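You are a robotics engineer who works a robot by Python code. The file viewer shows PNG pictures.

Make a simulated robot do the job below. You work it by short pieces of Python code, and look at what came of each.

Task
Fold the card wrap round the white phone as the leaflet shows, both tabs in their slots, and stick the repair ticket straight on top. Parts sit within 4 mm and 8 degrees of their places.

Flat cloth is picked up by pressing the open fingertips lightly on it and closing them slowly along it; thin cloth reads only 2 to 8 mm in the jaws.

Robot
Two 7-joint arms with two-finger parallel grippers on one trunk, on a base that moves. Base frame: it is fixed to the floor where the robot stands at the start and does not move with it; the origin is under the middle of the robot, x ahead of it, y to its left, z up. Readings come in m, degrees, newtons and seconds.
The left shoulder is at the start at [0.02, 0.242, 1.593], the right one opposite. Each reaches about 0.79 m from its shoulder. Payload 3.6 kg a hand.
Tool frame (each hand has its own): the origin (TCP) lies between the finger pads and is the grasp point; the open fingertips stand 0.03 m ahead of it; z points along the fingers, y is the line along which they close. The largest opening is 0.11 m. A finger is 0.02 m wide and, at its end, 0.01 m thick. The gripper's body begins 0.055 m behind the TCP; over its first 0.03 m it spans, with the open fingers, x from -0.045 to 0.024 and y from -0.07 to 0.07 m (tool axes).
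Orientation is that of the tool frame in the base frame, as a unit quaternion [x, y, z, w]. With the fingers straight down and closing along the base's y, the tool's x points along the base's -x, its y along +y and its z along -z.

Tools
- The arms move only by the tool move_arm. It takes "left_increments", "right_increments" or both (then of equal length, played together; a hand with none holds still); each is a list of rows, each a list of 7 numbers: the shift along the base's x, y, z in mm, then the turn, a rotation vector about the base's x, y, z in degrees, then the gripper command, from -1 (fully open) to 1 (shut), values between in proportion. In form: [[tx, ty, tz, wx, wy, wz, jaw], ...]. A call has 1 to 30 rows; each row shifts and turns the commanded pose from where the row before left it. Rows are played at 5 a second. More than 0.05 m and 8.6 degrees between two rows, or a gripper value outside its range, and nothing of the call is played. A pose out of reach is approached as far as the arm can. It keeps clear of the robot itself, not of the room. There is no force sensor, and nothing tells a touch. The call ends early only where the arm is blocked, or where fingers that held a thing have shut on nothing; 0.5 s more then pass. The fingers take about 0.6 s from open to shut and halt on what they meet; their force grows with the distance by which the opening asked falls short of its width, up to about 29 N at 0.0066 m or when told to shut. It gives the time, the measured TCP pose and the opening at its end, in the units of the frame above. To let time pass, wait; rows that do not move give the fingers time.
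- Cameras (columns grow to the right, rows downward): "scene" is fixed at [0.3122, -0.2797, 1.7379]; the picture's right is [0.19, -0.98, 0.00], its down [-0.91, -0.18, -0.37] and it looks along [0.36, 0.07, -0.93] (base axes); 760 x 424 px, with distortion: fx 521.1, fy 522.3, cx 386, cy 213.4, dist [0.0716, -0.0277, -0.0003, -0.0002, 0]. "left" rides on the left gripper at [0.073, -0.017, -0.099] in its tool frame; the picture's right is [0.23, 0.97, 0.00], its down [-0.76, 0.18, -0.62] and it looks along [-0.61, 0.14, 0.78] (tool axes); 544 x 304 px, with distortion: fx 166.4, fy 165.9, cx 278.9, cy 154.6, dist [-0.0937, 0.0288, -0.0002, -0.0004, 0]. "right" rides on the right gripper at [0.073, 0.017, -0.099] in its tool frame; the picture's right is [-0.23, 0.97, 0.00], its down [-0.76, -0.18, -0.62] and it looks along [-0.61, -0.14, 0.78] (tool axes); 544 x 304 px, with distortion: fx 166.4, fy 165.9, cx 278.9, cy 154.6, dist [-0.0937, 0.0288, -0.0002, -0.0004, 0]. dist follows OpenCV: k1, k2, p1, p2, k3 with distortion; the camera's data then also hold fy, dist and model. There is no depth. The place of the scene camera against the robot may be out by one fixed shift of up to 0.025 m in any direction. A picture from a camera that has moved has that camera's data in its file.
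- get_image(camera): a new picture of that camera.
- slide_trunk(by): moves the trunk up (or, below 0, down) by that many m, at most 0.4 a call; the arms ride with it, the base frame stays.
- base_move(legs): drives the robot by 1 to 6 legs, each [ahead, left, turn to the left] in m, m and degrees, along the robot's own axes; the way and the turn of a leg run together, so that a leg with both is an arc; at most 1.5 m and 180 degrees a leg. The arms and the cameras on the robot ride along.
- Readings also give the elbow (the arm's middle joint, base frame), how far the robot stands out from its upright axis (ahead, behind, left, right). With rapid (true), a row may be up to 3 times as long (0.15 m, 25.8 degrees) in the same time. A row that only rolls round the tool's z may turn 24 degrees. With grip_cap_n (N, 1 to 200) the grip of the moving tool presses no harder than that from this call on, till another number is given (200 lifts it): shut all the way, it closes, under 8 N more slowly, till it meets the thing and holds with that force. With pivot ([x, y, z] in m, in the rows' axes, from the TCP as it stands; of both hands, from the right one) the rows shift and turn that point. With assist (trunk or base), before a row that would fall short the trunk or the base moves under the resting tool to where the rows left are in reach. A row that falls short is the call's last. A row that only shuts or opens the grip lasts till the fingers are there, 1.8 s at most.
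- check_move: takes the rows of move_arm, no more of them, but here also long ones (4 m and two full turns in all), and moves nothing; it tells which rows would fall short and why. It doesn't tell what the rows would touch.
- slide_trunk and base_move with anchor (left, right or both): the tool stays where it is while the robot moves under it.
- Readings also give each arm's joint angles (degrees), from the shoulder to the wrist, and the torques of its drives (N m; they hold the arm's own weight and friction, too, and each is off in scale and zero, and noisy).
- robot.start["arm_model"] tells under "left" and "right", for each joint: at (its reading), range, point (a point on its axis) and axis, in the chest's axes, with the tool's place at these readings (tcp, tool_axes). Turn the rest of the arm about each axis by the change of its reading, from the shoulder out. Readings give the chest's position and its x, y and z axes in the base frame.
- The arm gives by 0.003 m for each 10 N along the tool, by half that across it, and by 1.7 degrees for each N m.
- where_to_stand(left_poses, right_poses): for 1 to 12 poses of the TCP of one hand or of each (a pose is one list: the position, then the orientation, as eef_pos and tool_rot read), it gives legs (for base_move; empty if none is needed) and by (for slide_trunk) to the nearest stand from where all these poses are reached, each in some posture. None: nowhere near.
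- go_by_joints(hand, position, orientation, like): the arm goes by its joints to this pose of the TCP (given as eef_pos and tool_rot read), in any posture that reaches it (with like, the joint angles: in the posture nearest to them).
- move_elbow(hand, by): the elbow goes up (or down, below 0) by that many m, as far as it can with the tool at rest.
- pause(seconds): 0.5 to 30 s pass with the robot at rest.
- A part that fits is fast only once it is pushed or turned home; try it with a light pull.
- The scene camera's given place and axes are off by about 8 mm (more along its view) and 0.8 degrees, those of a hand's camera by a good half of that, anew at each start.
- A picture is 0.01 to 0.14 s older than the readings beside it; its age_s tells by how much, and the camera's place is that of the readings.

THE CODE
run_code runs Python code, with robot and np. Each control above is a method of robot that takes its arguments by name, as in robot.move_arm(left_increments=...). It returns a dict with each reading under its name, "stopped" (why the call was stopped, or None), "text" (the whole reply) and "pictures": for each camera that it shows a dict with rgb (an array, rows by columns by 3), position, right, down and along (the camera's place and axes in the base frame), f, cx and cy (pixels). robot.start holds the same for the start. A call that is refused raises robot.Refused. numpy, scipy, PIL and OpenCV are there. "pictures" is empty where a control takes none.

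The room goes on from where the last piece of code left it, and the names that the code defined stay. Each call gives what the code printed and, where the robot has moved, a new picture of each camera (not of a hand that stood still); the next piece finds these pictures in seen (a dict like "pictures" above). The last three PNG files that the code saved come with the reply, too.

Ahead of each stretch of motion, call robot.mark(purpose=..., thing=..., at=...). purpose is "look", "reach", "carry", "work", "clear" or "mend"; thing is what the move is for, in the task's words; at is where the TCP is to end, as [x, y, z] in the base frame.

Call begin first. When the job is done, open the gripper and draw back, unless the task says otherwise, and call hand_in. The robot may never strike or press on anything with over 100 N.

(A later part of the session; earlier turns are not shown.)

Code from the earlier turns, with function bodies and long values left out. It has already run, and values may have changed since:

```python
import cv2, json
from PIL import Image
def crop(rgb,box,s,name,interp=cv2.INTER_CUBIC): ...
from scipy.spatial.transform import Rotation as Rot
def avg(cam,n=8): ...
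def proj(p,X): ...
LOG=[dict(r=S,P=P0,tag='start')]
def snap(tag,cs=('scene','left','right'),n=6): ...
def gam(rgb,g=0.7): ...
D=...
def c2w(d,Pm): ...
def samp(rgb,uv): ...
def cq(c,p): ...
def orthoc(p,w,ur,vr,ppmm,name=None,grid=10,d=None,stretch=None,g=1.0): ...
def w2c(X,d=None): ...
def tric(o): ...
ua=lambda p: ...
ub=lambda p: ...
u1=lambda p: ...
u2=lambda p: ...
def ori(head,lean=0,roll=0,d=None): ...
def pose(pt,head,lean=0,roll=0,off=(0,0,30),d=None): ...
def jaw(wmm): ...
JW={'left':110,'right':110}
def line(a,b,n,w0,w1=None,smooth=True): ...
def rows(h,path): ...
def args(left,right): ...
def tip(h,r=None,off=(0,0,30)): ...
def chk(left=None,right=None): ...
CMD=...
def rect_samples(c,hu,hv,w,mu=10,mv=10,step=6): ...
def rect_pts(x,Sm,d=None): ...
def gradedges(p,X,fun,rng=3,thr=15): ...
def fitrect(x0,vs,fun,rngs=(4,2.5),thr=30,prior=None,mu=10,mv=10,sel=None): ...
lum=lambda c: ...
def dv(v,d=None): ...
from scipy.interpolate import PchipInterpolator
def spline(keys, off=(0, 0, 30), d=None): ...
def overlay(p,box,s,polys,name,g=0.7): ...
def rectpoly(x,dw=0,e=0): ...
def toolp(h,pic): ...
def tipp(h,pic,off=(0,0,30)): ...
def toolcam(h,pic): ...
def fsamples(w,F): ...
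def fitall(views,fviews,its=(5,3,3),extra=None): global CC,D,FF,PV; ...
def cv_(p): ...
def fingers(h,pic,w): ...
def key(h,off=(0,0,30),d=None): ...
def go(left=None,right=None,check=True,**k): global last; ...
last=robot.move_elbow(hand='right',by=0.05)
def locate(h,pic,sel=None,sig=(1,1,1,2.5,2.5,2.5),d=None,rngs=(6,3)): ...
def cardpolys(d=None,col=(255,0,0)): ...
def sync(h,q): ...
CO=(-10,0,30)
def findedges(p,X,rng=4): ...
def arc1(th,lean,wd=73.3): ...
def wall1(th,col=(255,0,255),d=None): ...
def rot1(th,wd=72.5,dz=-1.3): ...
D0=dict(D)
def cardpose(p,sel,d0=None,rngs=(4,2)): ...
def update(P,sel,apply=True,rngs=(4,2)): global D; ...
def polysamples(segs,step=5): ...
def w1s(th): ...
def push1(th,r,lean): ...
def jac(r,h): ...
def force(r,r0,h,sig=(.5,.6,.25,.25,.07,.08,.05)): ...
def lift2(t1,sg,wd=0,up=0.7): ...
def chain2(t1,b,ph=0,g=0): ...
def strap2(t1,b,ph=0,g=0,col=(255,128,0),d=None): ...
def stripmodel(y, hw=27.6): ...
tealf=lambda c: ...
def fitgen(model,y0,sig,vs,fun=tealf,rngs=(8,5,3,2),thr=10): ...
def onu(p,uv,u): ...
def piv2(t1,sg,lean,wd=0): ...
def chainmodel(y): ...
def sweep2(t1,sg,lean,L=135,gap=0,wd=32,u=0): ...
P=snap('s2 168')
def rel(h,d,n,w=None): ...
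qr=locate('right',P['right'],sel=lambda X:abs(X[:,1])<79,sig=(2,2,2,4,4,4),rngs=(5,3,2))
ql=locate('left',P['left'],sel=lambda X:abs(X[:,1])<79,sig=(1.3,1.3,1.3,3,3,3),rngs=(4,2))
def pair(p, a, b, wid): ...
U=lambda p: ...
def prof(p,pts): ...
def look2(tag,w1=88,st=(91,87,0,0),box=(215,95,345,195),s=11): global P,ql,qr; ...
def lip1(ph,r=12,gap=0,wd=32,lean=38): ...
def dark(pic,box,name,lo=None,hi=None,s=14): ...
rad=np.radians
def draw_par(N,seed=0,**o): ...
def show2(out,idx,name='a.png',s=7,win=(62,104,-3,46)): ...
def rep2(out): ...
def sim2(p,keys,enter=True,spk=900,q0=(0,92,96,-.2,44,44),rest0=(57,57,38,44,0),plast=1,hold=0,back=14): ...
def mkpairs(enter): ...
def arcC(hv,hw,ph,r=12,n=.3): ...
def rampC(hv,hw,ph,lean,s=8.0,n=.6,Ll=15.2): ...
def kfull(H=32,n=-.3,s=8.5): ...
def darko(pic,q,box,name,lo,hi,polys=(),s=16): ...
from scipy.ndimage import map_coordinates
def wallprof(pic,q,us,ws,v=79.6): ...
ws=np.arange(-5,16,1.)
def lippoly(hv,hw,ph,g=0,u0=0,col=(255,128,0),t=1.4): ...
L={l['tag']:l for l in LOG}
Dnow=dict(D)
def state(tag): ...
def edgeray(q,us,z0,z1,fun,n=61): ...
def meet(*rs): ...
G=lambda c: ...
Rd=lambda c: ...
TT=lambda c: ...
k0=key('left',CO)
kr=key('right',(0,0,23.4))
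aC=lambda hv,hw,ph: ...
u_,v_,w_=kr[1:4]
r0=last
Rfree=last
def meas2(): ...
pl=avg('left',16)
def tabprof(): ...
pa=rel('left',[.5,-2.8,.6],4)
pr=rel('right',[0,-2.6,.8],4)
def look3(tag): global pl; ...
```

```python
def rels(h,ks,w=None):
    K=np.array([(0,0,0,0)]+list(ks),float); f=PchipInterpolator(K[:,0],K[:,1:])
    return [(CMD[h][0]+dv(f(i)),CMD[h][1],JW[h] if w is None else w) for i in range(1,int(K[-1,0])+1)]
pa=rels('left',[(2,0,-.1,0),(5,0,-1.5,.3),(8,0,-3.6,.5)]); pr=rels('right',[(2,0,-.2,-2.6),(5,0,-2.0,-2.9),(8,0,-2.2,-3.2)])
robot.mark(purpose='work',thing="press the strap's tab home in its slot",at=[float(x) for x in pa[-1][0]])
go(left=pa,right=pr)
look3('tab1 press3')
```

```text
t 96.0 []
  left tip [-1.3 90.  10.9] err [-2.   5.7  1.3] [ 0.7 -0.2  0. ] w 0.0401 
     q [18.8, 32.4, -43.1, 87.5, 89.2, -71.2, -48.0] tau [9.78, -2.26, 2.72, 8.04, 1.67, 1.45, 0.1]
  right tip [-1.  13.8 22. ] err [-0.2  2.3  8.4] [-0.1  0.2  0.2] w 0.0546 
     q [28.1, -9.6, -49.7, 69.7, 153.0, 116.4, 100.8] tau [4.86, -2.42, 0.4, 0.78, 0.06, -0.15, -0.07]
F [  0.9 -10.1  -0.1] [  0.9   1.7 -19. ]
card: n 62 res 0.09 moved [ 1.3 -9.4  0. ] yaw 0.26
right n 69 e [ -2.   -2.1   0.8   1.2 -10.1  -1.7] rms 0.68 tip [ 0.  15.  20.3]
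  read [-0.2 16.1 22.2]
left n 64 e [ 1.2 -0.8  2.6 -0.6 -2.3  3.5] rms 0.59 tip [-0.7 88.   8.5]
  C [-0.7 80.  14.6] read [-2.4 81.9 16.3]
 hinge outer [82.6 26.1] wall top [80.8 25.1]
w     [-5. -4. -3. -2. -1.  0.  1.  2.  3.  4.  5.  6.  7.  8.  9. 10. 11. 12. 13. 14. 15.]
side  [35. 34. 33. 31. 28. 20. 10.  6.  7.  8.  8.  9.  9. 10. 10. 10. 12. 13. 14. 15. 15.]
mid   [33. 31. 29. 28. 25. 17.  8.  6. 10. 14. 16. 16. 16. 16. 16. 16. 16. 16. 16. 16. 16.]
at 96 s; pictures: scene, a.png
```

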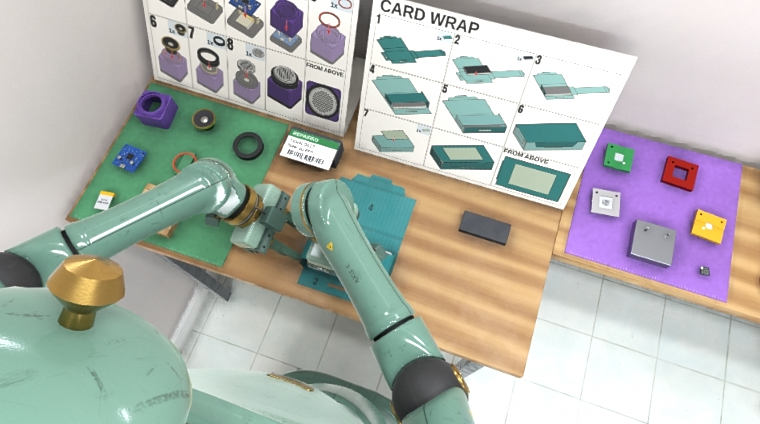

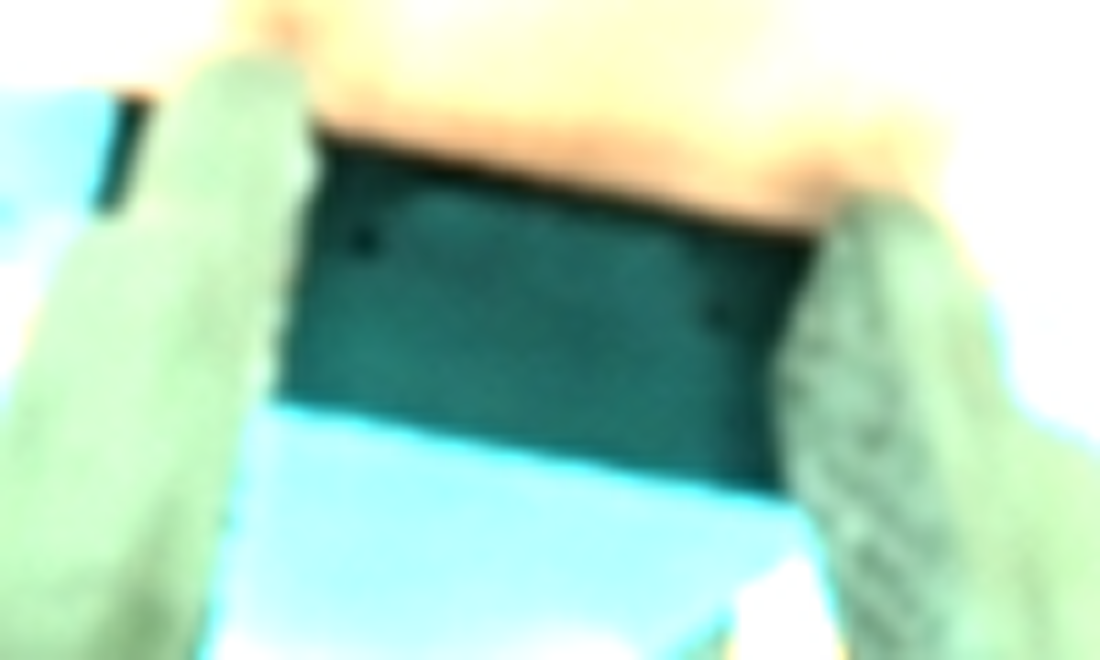

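```python
print(np.round(key('left',CO),1),np.round(key('right'),1))
pa=rels('left',[(4,0,7.5,-.3)]); pr=rels('right',[(4,0,.8,3.2)])
robot.mark(purpose='work',thing="ease off the strap's tab to try its hold",at=[float(x) for x in pa[-1][0]])
go(left=pa,right=pr)
look3('tab1 ease')
```

```text
[ 0.   0.6 77.3 15.9 90.  38.   0.  40. ] [  0.   -0.7  12.7  13.5 -90.4  -2.    0.    0. ]
t 97.0 []
  left tip [-0.4 94.5 10.6] err [-1.2  1.7  1.2] [ 0.3 -0.2  0.2] w 0.0401 
     q [18.6, 32.9, -42.7, 87.1, 90.6, -71.0, -49.4] tau [9.21, 3.67, 3.99, 5.21, 0.49, 0.39, -0.01]
  right tip [-1.1 14.5 22. ] err [-0.3  1.1  5.2] [-0.1  0.2  0. ] w 0.0546 
     q [28.0, -9.7, -49.7, 69.7, 152.8, 116.5, 100.7] tau [7.92, -5.7, 0.73, 3.35, 0.01, -0.02, -0.02]
F [-0.2 -0.3  0.4] [ 0.4  1.4 -9.1]
card: n 62 res 0.1 moved [  1.3 -10.    0. ] yaw 0.26
right n 69 e [ -2.   -2.2   0.8   1.1 -10.   -1.7] rms 0.68 tip [ 0.  15.  20.3]
  read [-0.2 16.3 22.2]
left n 62 e [-0.1 -0.3  2.6 -0.7  0.1  2.9] rms 0.57 tip [ 0.2 91.8  8.5]
  C [ 0.2 83.9 14.6] read [ 0.1 86.3 15.6]
 hinge outer [82.6 26.2] wall top [80.6 25.2]
w     [-5. -4. -3. -2. -1.  0.  1.  2.  3.  4.  5.  6.  7.  8.  9. 10. 11. 12. 13. 14. 15.]
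side  [44. 43. 41. 40. 36. 26. 14.  9. 11. 12. 13. 14. 16. 17. 17. 18. 19. 20. 21. 21. 21.]
mid   [35. 33. 32. 30. 27. 19.  9.  6.  9. 14. 16. 17. 17. 17. 17. 17. 17. 16. 16. 16. 17.]
at 97 s; pictures: scene, left, a.png
```

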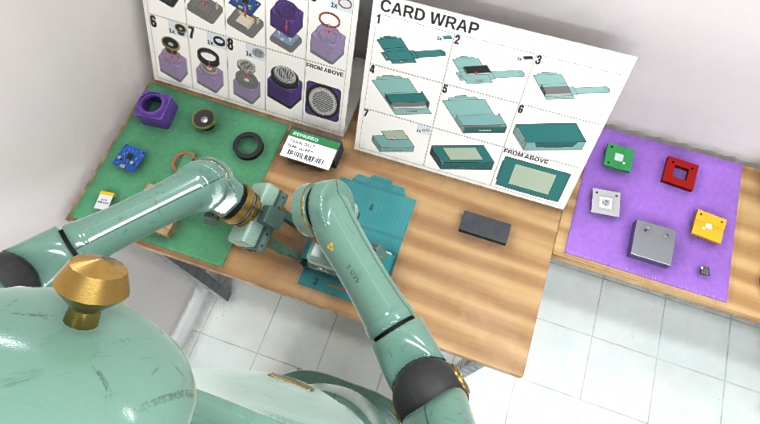

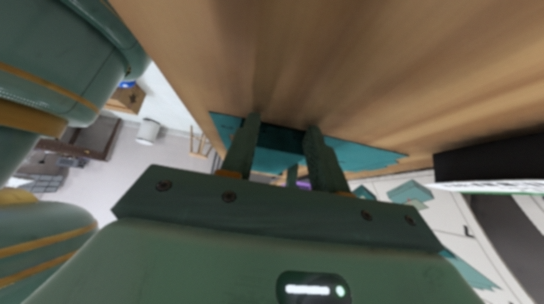

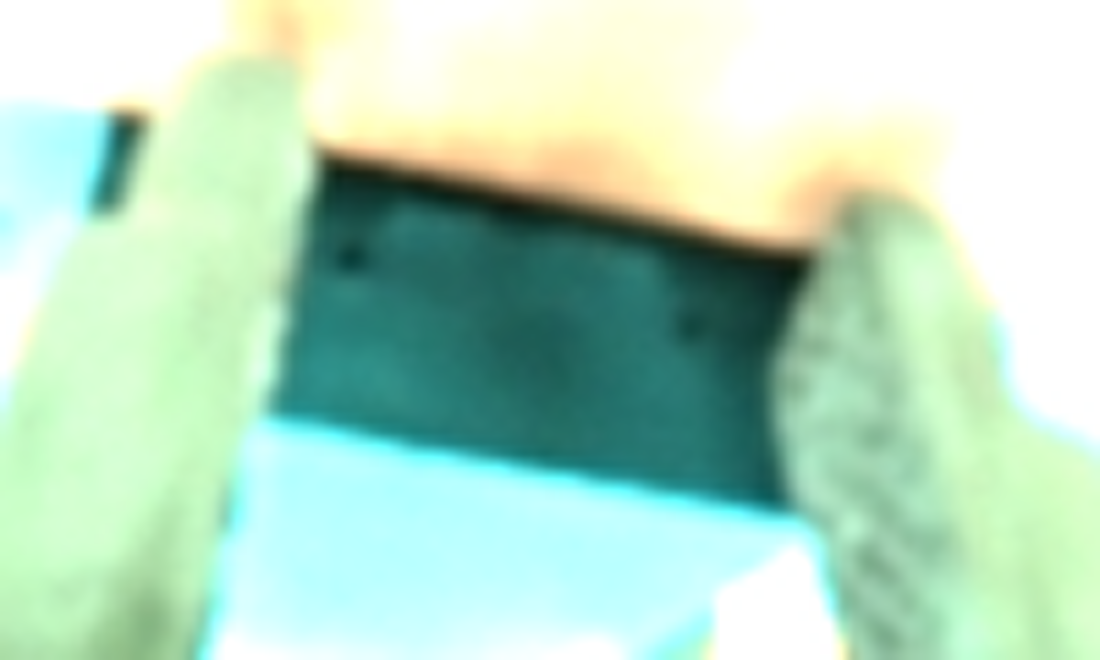

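```python
pr=rels('right',[(4,0,.4,2.7)])
robot.mark(purpose='work',thing="ease off the strap to try its tab's hold",at=[float(x) for x in pr[-1][0]])
go(right=pr)
look3('tab1 unload')
```

```text
t 97.9 []
  right tip [-1.1 15.1 22.1] err [-0.3  0.7  2.6] [-0.1  0.2  0. ] w 0.0546 
     q [27.9, -9.6, -49.6, 69.9, 152.8, 116.6, 100.7] tau [11.33, -7.04, 1.74, 5.16, -0.13, -0.03, -0.09]
F [ 0.1 -0.7 -0.3] [ 0.7  0.6 -1.1]
card: n 63 res 0.1 moved [  1.3 -10.    0. ] yaw 0.26
right n 69 e [-2.  -2.3  0.8  1.1 -9.9 -1.5] rms 0.68 tip [ 0.1 15.  20.4]
  read [-0.2 16.3 22.3]
left n 63 e [ 1.  -0.6  2.9 -1.4 -1.6  2.3] rms 0.6 tip [ 0.7 92.6  8.4]
  C [ 0.7 84.7 14.6] read [-0.8 87.1 16.2]
 hinge outer [82.6 26.3] wall top [80.6 25.3]
w     [-5. -4. -3. -2. -1.  0.  1.  2.  3.  4.  5.  6.  7.  8.  9. 10. 11. 12. 13. 14. 15.]
side  [46. 44. 43. 41. 36. 26. 16. 12. 13. 14. 14. 15. 16. 18. 18. 18. 20. 21. 23. 23. 24.]
mid   [34. 32. 31. 30. 26. 18.  9.  6.  9. 14. 17. 17. 17. 17. 17. 17. 17. 17. 17. 17. 17.]
at 98 s; pictures: scene, a.png
```

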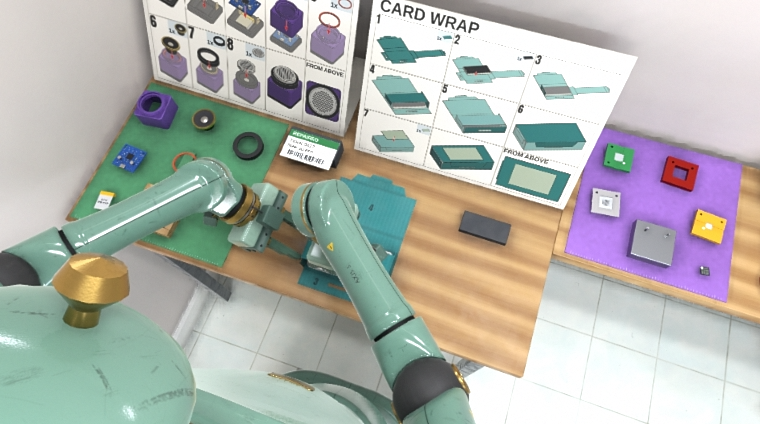

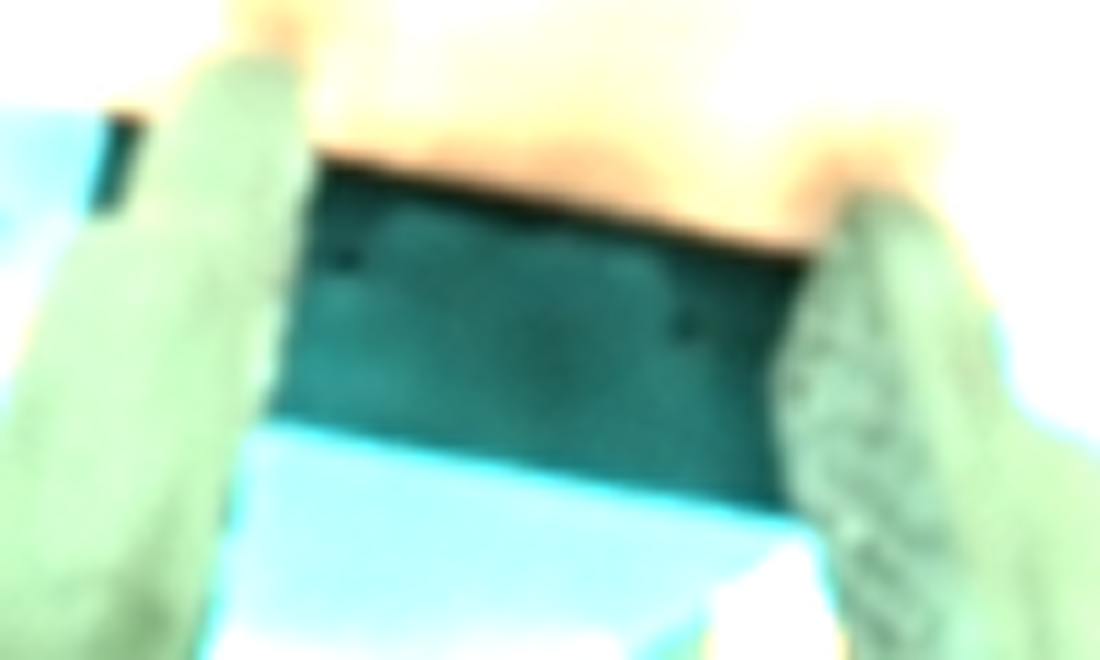

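```python
pr=rels('right',[(4,0,0,2.6)])
robot.mark(purpose='work',thing="light pull on the strap to try its tab",at=[float(x) for x in pr[-1][0]])
r0=last
go(right=pr)
print(force(last,r0,'left')[0],force(last,r0,'right')[0],last['left_joint torques'],r0['left_joint torques'])
look3('tab1 pull2')
crop(gam(pl['rgb'],.45),(205,100,365,190),9,'b.png')
crop(gam(P['right']['rgb'],.55),(200,110,350,200),9,'c.png')
```

```text
t 99.5 []
  right tip [-2.2 17.1 26. ] err [-1.3  2.4  4. ] [0.2 0.3 0.2] w 0.0546 
     q [28.0, -9.5, -49.7, 70.7, 152.5, 117.5, 100.5] tau [11.72, -7.65, 1.34, 5.69, -0.18, 0.13, -0.08]
[-0.  -0.2 -0. ] [-0.7 -0.7  2.4] [9.08, 3.21, 3.85, 5.27, 0.43, 0.4, 0.01] [9.15, 3.55, 3.8, 5.39, 0.39, 0.4, 0.05]
F [ 0.1 -0.9 -0.4] [ 0.  -0.1  1.3]
card: n 63 res 0.27 moved [ 1.1 -9.1  0. ] yaw 0.08
right n 69 e [-3.8 -2.6  3.9 -0.1 -9.1 -1.9] rms 0.71 tip [ 0.1 15.1 20.5]
  read [-2.3 15.5 25.1]
left n 62 e [ 1.8 -3.   4.6 -2.8  0.  -2. ] rms 0.85 tip [ 1.1 90.8  5.3]
  C [ 1.  83.  11.4] read [-0.7 86.3 16.1]
 hinge outer [82.4 26.9] wall top [81.3 24.7]
w     [-5. -4. -3. -2. -1.  0.  1.  2.  3.  4.  5.  6.  7.  8.  9. 10. 11. 12. 13. 14. 15.]
side  [36. 32. 29. 27. 26. 23. 19. 17. 16. 16. 18. 19. 19. 18. 17. 16. 17. 20. 23. 23. 23.]
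mid   [28. 25. 23. 22. 19. 14.  8.  6.  8. 13. 17. 20. 20. 19. 19. 19. 19. 18. 18. 18. 18.]
at 100 s; pictures: scene, right, a.png, b.png, c.png
```

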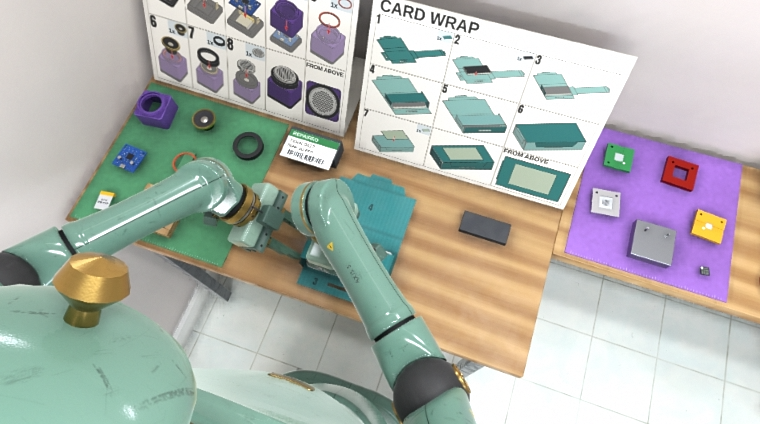

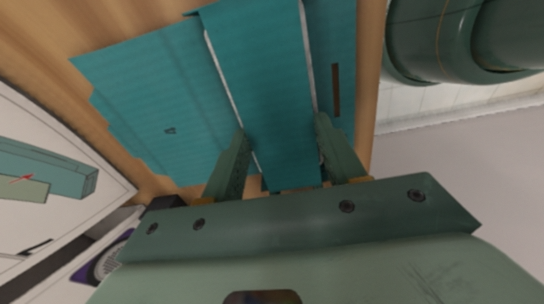

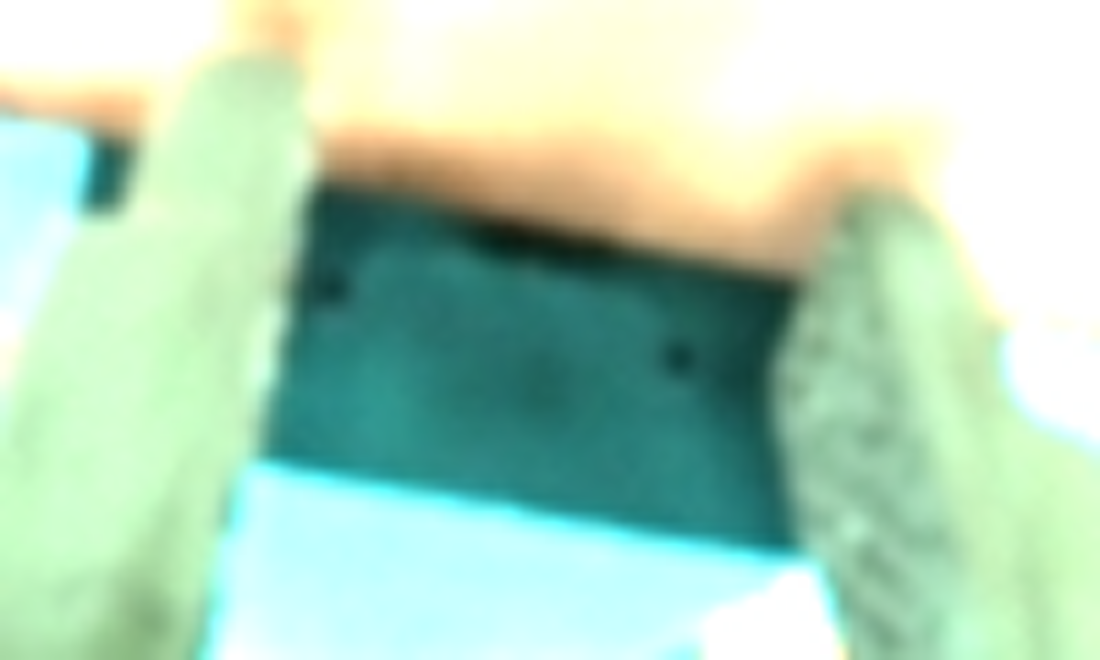

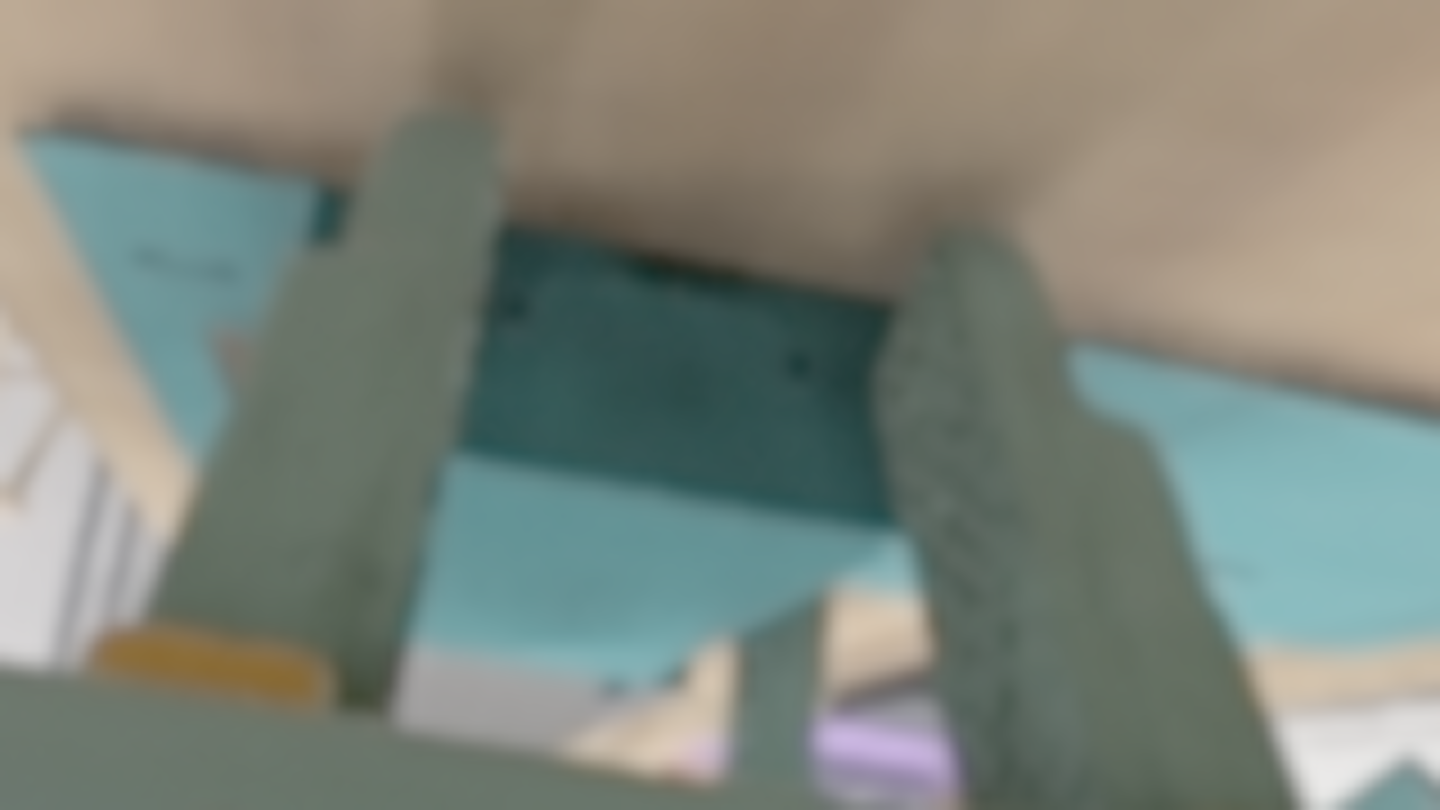

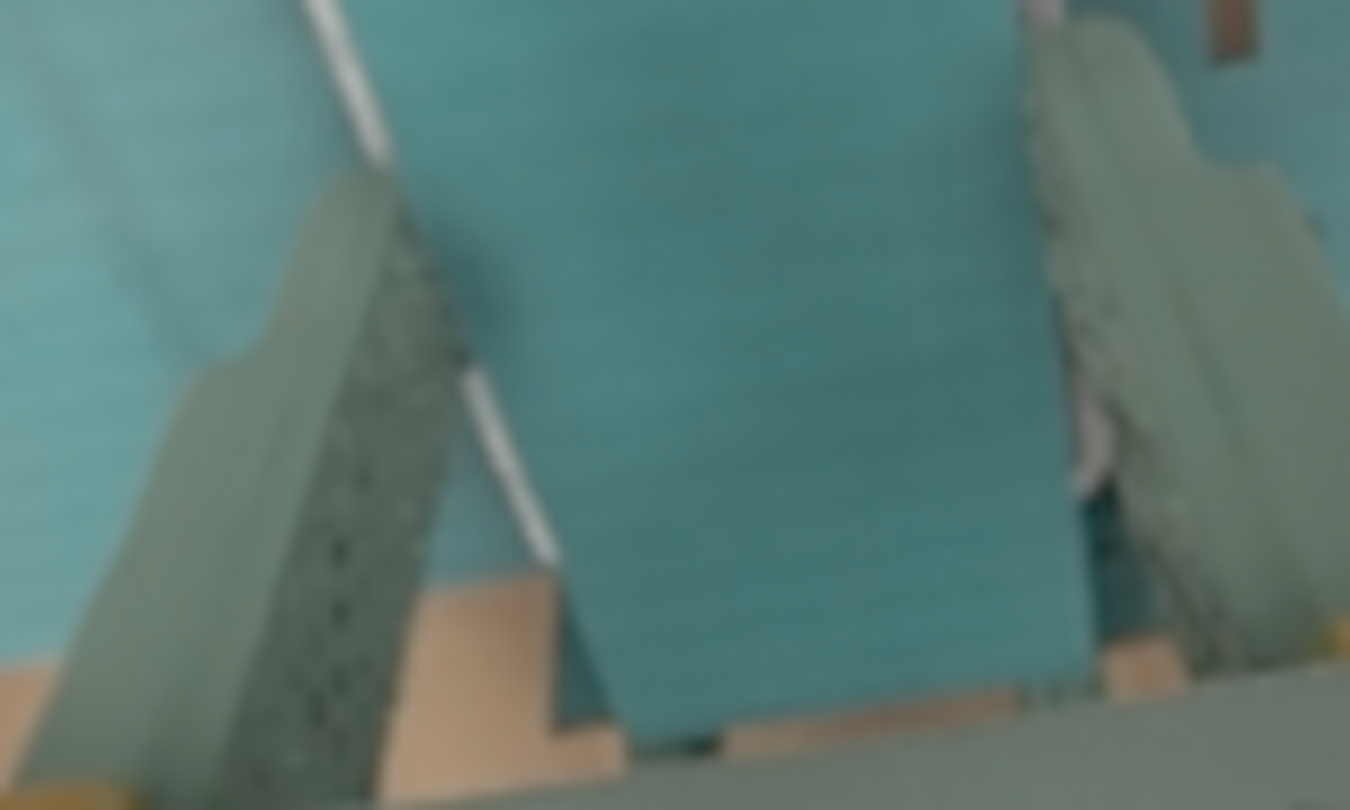

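```python
pr_=avg('right',16); ps=avg('scene',16)
crop(gam(pr_['rgb'],.7),(0,125,130,235),9,'a.png',cv2.INTER_LANCZOS4)
crop(ps['rgb'],(505,115,592,160),16,'b.png',cv2.INTER_LANCZOS4)
crop(gam(ps['rgb'],.6),(425,138,500,176),18,'c.png',cv2.INTER_LANCZOS4)
```

```text
at 100 s; pictures: a.png, b.png, c.png
```

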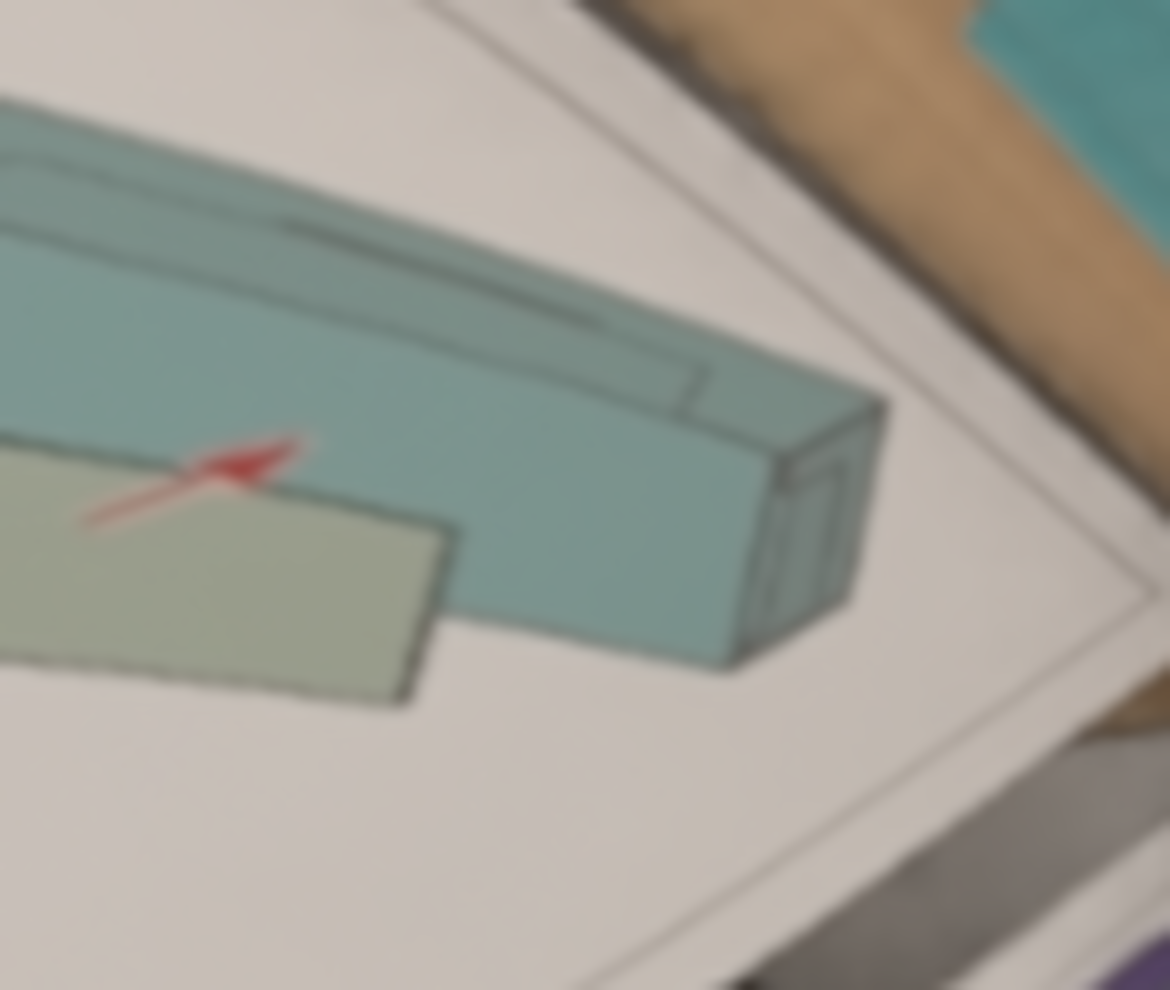

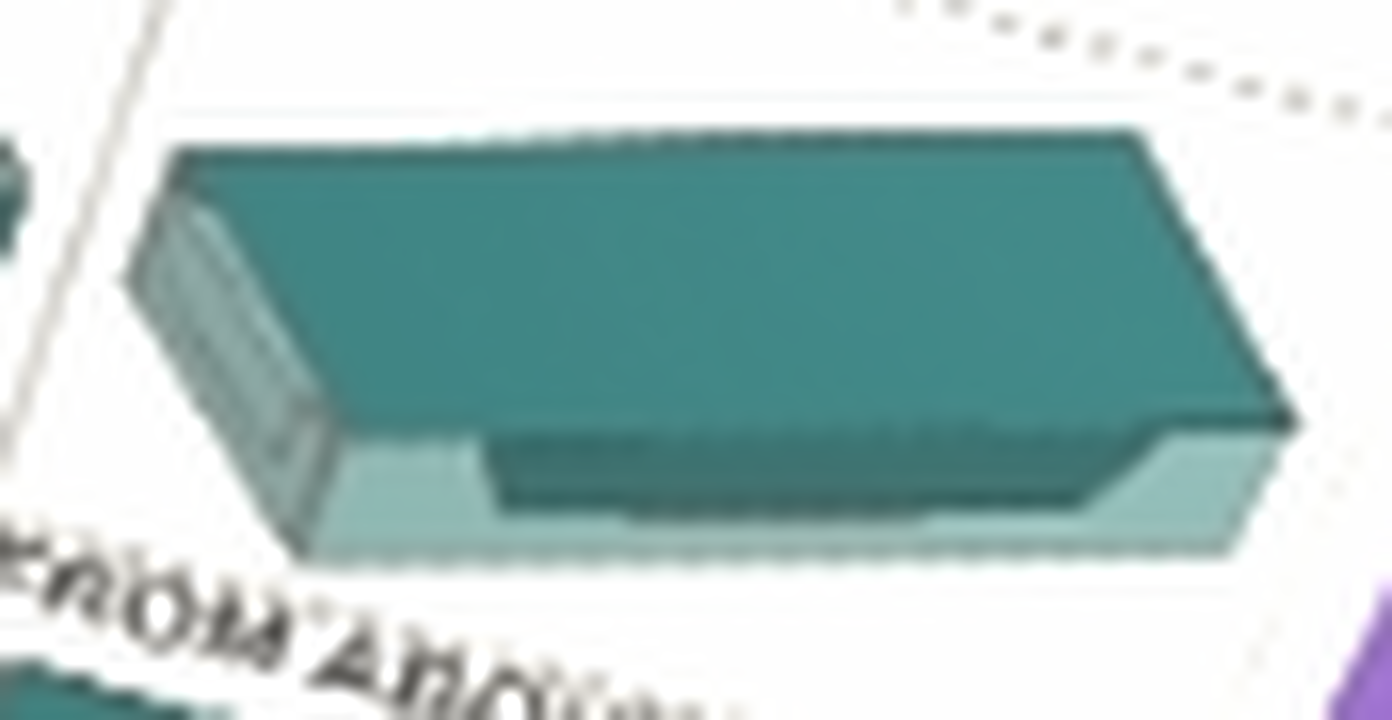

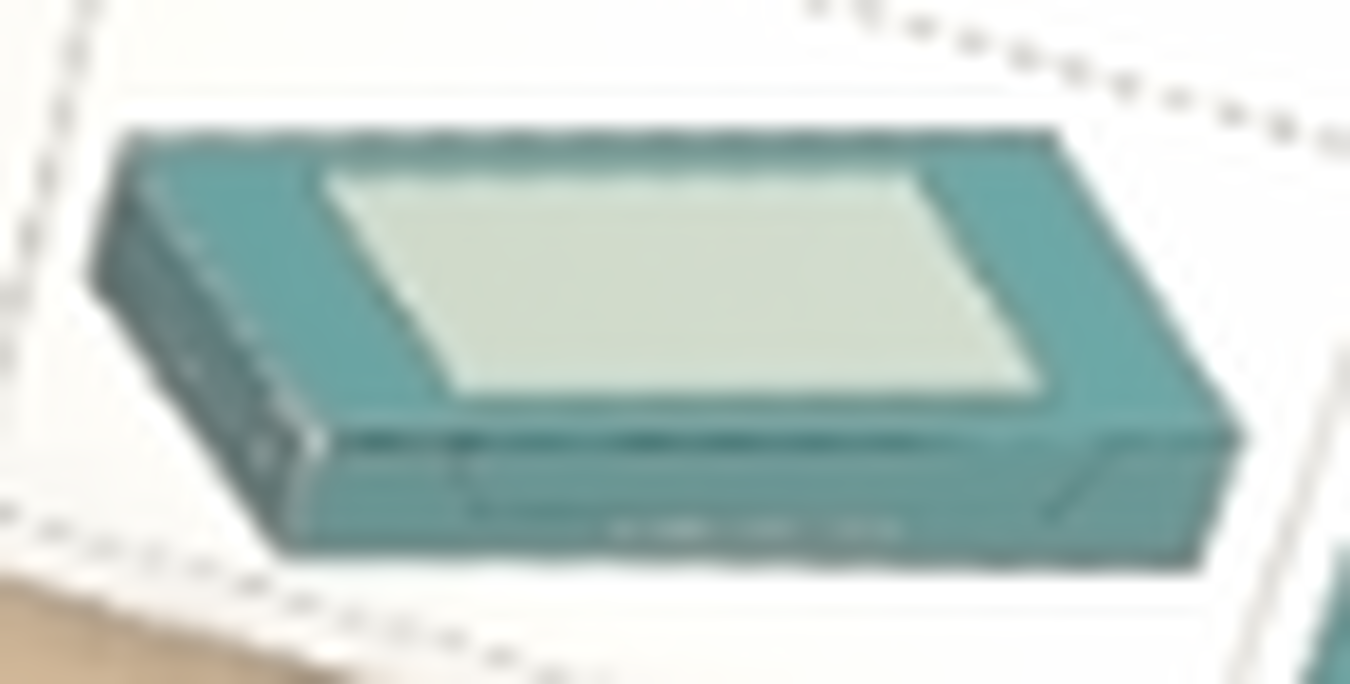

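```python
L={l['tag']:l for l in LOG}; Dk=dict(D); ims=[]
L['tab1 pull2']['P']['left']=avg('left',30)
import io,contextlib
for t in('s2 178','resume','lip free','tab1 press2','tab1 press3','tab1 ease','tab1 unload','tab1 pull2'):
    with contextlib.redirect_stdout(io.StringIO()):
        Pq=L[t]['P']
        if t=='s2 178': D=dict(D0)
        update(Pq,lambda X:(abs(X[:,1])<79),rngs=(8,4,2)); q=cq('left',locate('left',Pq['left'],sel=lambda X:abs(X[:,1])<79,sig=(1.3,1.3,1.3,3,3,3),rngs=(4,2)))
    us=np.arange(28,-28,-.125); wz=np.arange(30,-5,-.125); U_,W_=np.meshgrid(us,wz)
    uv=proj(q,c2w(D,np.stack([U_,79.6+0*U_,W_],-1))); g=map_coordinates(q['rgb'].astype(float)[...,1:].mean(2),[uv[...,1],uv[...,0]],order=3)
    m=np.median(g[(abs(U_-2)<5)&(W_>5)&(W_<20)]); im=np.clip((g/m-.3)/1.1*255,0,255).astype(np.uint8).copy(); cv2.putText(im,t,(120,18),0,.6,0,1); ims.append(im)
D=Dk
Image.fromarray(np.vstack([np.hstack(ims[:4]),np.hstack(ims[4:])])).save('a.png')
```

```text
at 100 s; pictures: a.png
```

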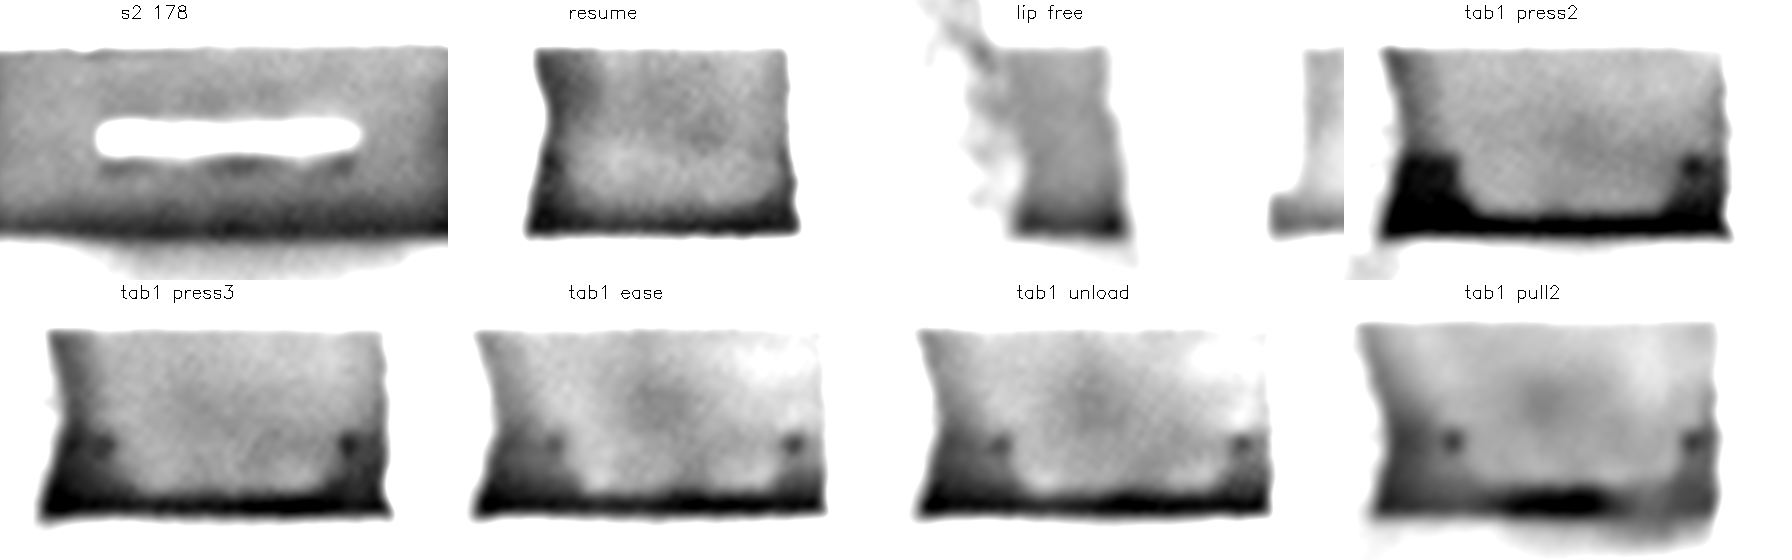

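```python
pr=rels('right',[(3,0,-.3,-3.2),(6,0,-.3,-2.2)]); pr=[(p,R,w) for (p,R,_),w in zip(pr,[0,0,0,60,66,66])]
robot.mark(purpose='clear',thing="strap of the card wrap",at=[float(x) for x in pr[-1][0]])
go(right=pr)
look3('tab1 free')
crop(gam(pl['rgb'],.45),(205,100,365,190),9,'b.png')
crop(gam(P['right']['rgb'],.55),(160,0,380,200),5,'c.png')
```

```text
t 101.2 []
  right tip [-1.3 15.5 23. ] err [-0.5  2.   3.2] [0.2 0.3 0.2] w 0.0658 
     q [27.7, -9.6, -49.3, 70.2, 152.5, 116.7, 100.4] tau [10.76, -6.91, 1.35, 5.4, -0.11, 0.1, -0.06]
F [-0.  -0.7 -0.1] [ 0.   0.3 -0.6]
card: n 63 res 0.07 moved [  0.8 -10.1   0. ] yaw 0.18
right n 67 e [ -3.4  -0.3   0.8   0.7 -12.3  -3.8] rms 0.73 tip [ 0.3 15.1 20.9]
  read [-1.2 15.1 21.6]
left n 61 e [ 1.  -0.5  2.9 -1.9 -1.2  1.7] rms 0.55 tip [ 1.1 92.7  8.3]
  C [ 1.1 84.8 14.5] read [-0.3 87.1 16.1]
 hinge outer [83. 27.] wall top [80.3 26.2]
w     [-5. -4. -3. -2. -1.  0.  1.  2.  3.  4.  5.  6.  7.  8.  9. 10. 11. 12. 13. 14. 15.]
side  [46. 45. 43. 41. 37. 28. 19. 16. 16. 16. 16. 16. 18. 19. 19. 19. 19. 21. 23. 24. 25.]
mid   [34. 32. 30. 29. 25. 17.  8.  4.  6. 11. 15. 17. 17. 17. 18. 18. 18. 17. 17. 17. 17.]
at 101 s; pictures: scene, right, a.png, b.png, c.png
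```

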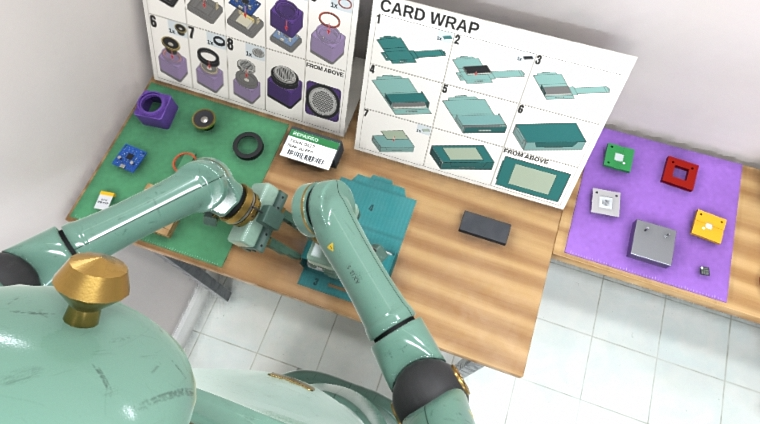

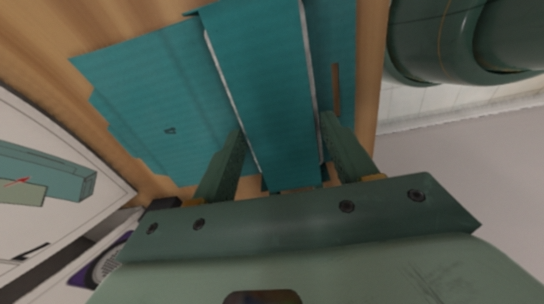

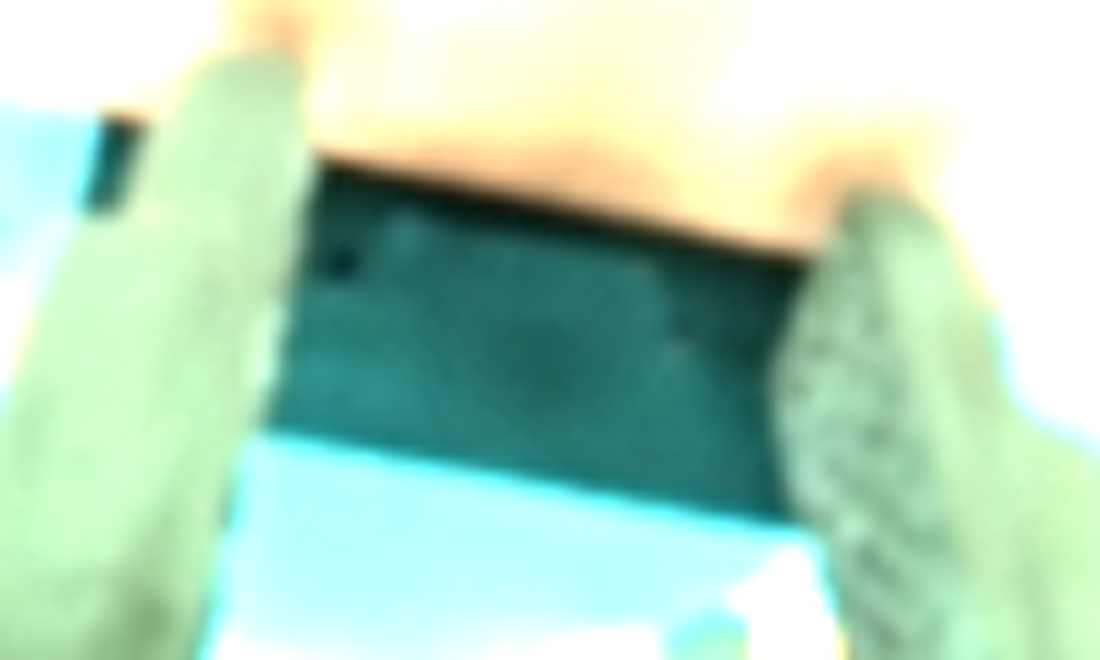

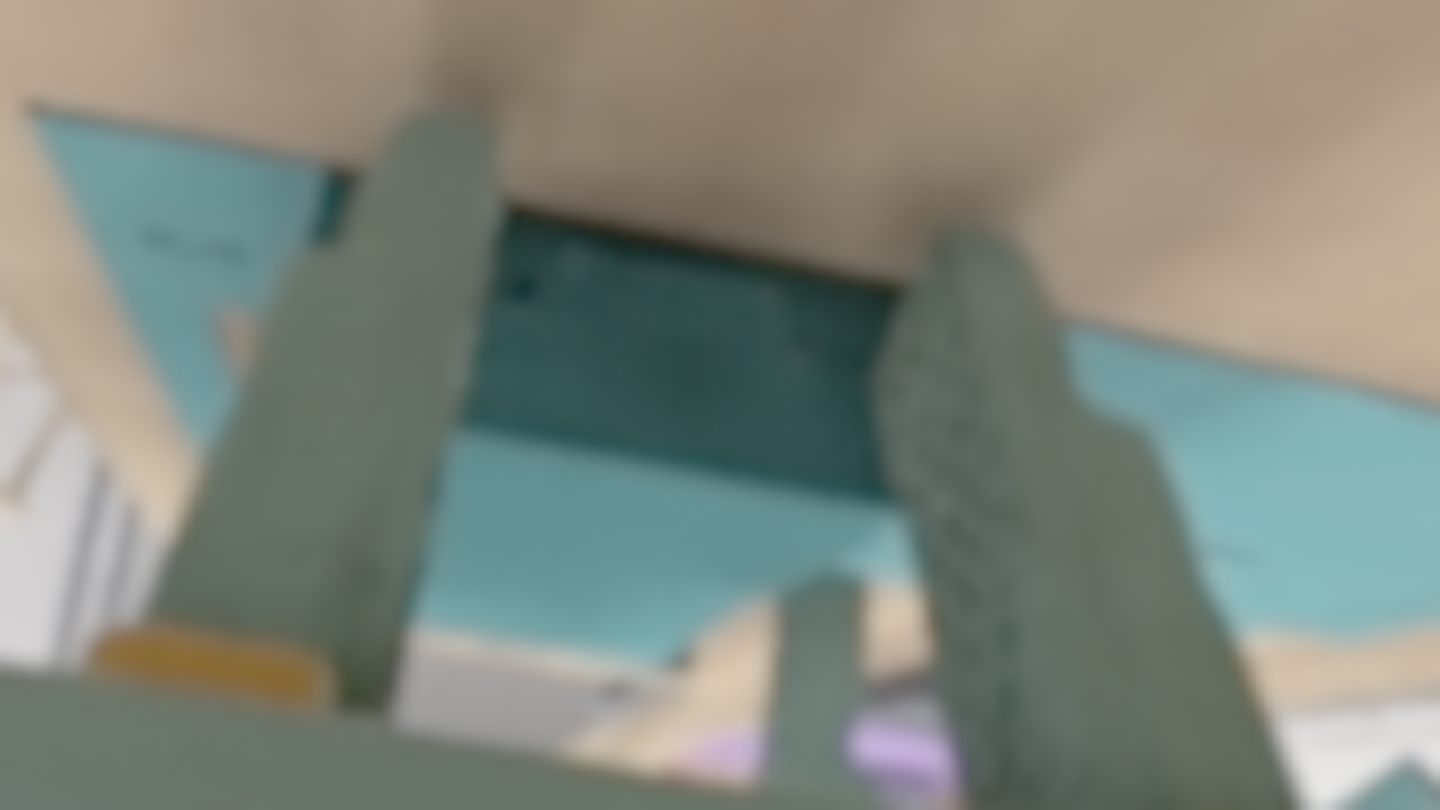

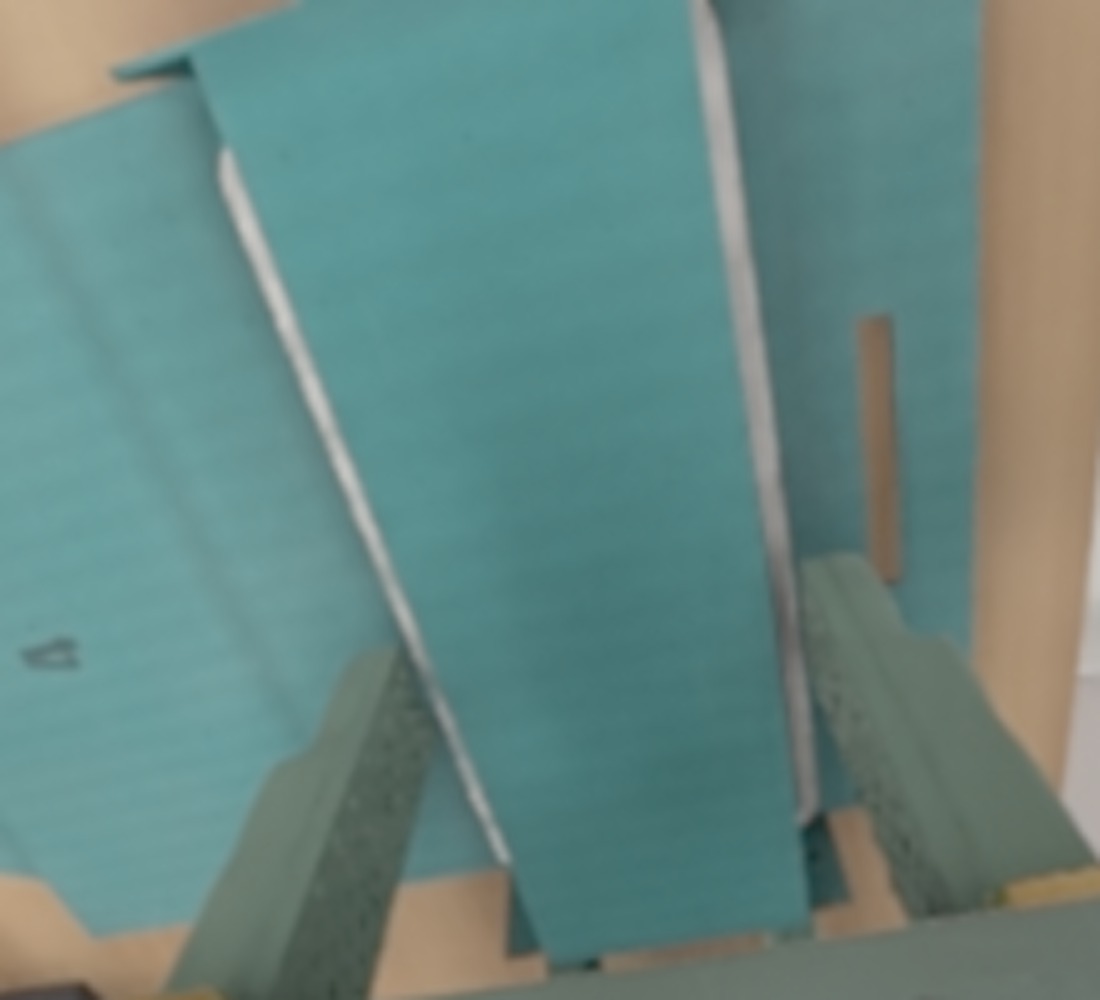

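```python
print(np.round(key('left',CO),1),np.round(key('right'),1))
D1=dict(D)
def rotc(axis,deg): return Rot.from_rotvec(dv(axis)*1000*rad(deg)).as_matrix()
PIV=c2w(D1,[0,-79,-1.4])
def tiltp(p,R,tau): T=rotc([1,0,0],tau); return PIV+T@(p-PIV),T@R
Rg=CMD['right']
TAU=8.7
sm=lambda t:(lambda t:0.4*t+0.6*(3*t*t-2*t**3))(np.clip(t,0,1))
pr=[(Rg[0],Rg[1],0)]*2+[tiltp(*Rg,TAU*sm(i/6))+(0,) for i in range(0,10)]
pa=spline([key('left',CO),(7,-8,85,14.6,90,42.5,0,110),(12,-9,68.5,14.2,90,43,0,110)],CO)
chk(left=pa,right=pr)
# right hand's later way
ks=[pose((0,15,80),-90,-2)+(60,),pose((10,12,150),-90,-2)+(60,),pose((95,0,150),-90,-2)+(60,),pose((92,0,122),-90,-2)+(70,),pose((25,0,98),-90,-2)+(100,),pose((-1,0,31),-90,-2)+(110,),pose((-1,0,10),-90,0)+(86,)]
chk(right=ks)
```

```text
[ 0.   1.1 85.5 15.6 90.  38.   0.  40. ] [  0.   -0.2  14.3  19.8 -90.4  -2.    0.   66. ]
every row is in reach
every row is in reach
at 101 s; pictures: scene
```

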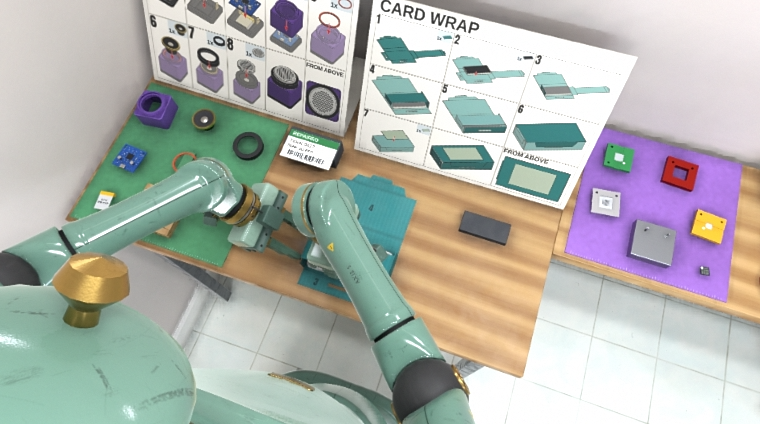

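```python
robot.mark(purpose='reach',thing="flap 3 of the card wrap",at=[float(x) for x in pa[-1][0]])
go(left=pa,right=pr)
P=snap('tilted')
def flaps(t3,t4,b=0,ph=0,tau=0,d=None,col=(255,0,255)):
    d=d or D; T=rotc([1,0,0],tau); f=lambda X:PIV+(c2w(d,X)-PIV)@T.T
    e=-np.exp(-1j*rad(t3)); a=-41.2; z=a+28.5*e; s0=a+9.4*e; s1=a+14.6*e; g=lambda z,v:[z.real,v,z.imag]
    out=[(f([g(a+0j,77.5),g(z,77.5),g(z,-77.5),g(a+0j,-77.5)]),col),(f([g(s0,23),g(s1,23),g(s1,-23),g(s0,-23),g(s0,23)]),col)]
    p=41.2+0j; an=0
    for t,L_,w0,w1 in((t4,30.1,77.5,77.5),(b,84.2,77.5,77.5),(ph,16.2,55,48),(0,7.7,21.5,18)):
        an+=rad(t); q=p+L_*np.exp(1j*an); out.append((f([g(p,w0),g(q,w1),g(q,-w1),g(p,-w0)]),(255,128,0))); p=q
    return out
overlay(cq('left',P['left']),(170,80,420,210),6,flaps(0,0,tau=TAU)+fingers('left',P['left'],110),'a.png',.5)
overlay(cq('scene',P['scene']),(250,160,440,320),6,flaps(0,0,tau=TAU),'b.png',.7)
print(tipp('left',P['left'],CO))
```

```text
t 103.9 []
  left tip [-9.4 77.2  7.5] err [-0.6  1.4  0.2] [ 0.1 -0.4  0.2] w 0.1084 
     q [15.3, 30.8, -40.0, 86.2, 93.1, -69.1, -55.1] tau [9.07, 3.0, 3.42, 5.63, 0.54, 0.42, 0.06]
  right tip [-2.3 11.8 36.5] err [-2.1  1.7  2.8] [0.1 0.  0.2] w 0.0548 
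     q [21.9, -7.6, -41.5, 80.1, 153.2, 116.1, 94.4] tau [11.0, -6.67, 0.75, 6.01, 0.1, 0.12, -0.05]
[-10.2351  69.4923  14.7504]
at 104 s; pictures: scene, right, left, a.png, b.png
```

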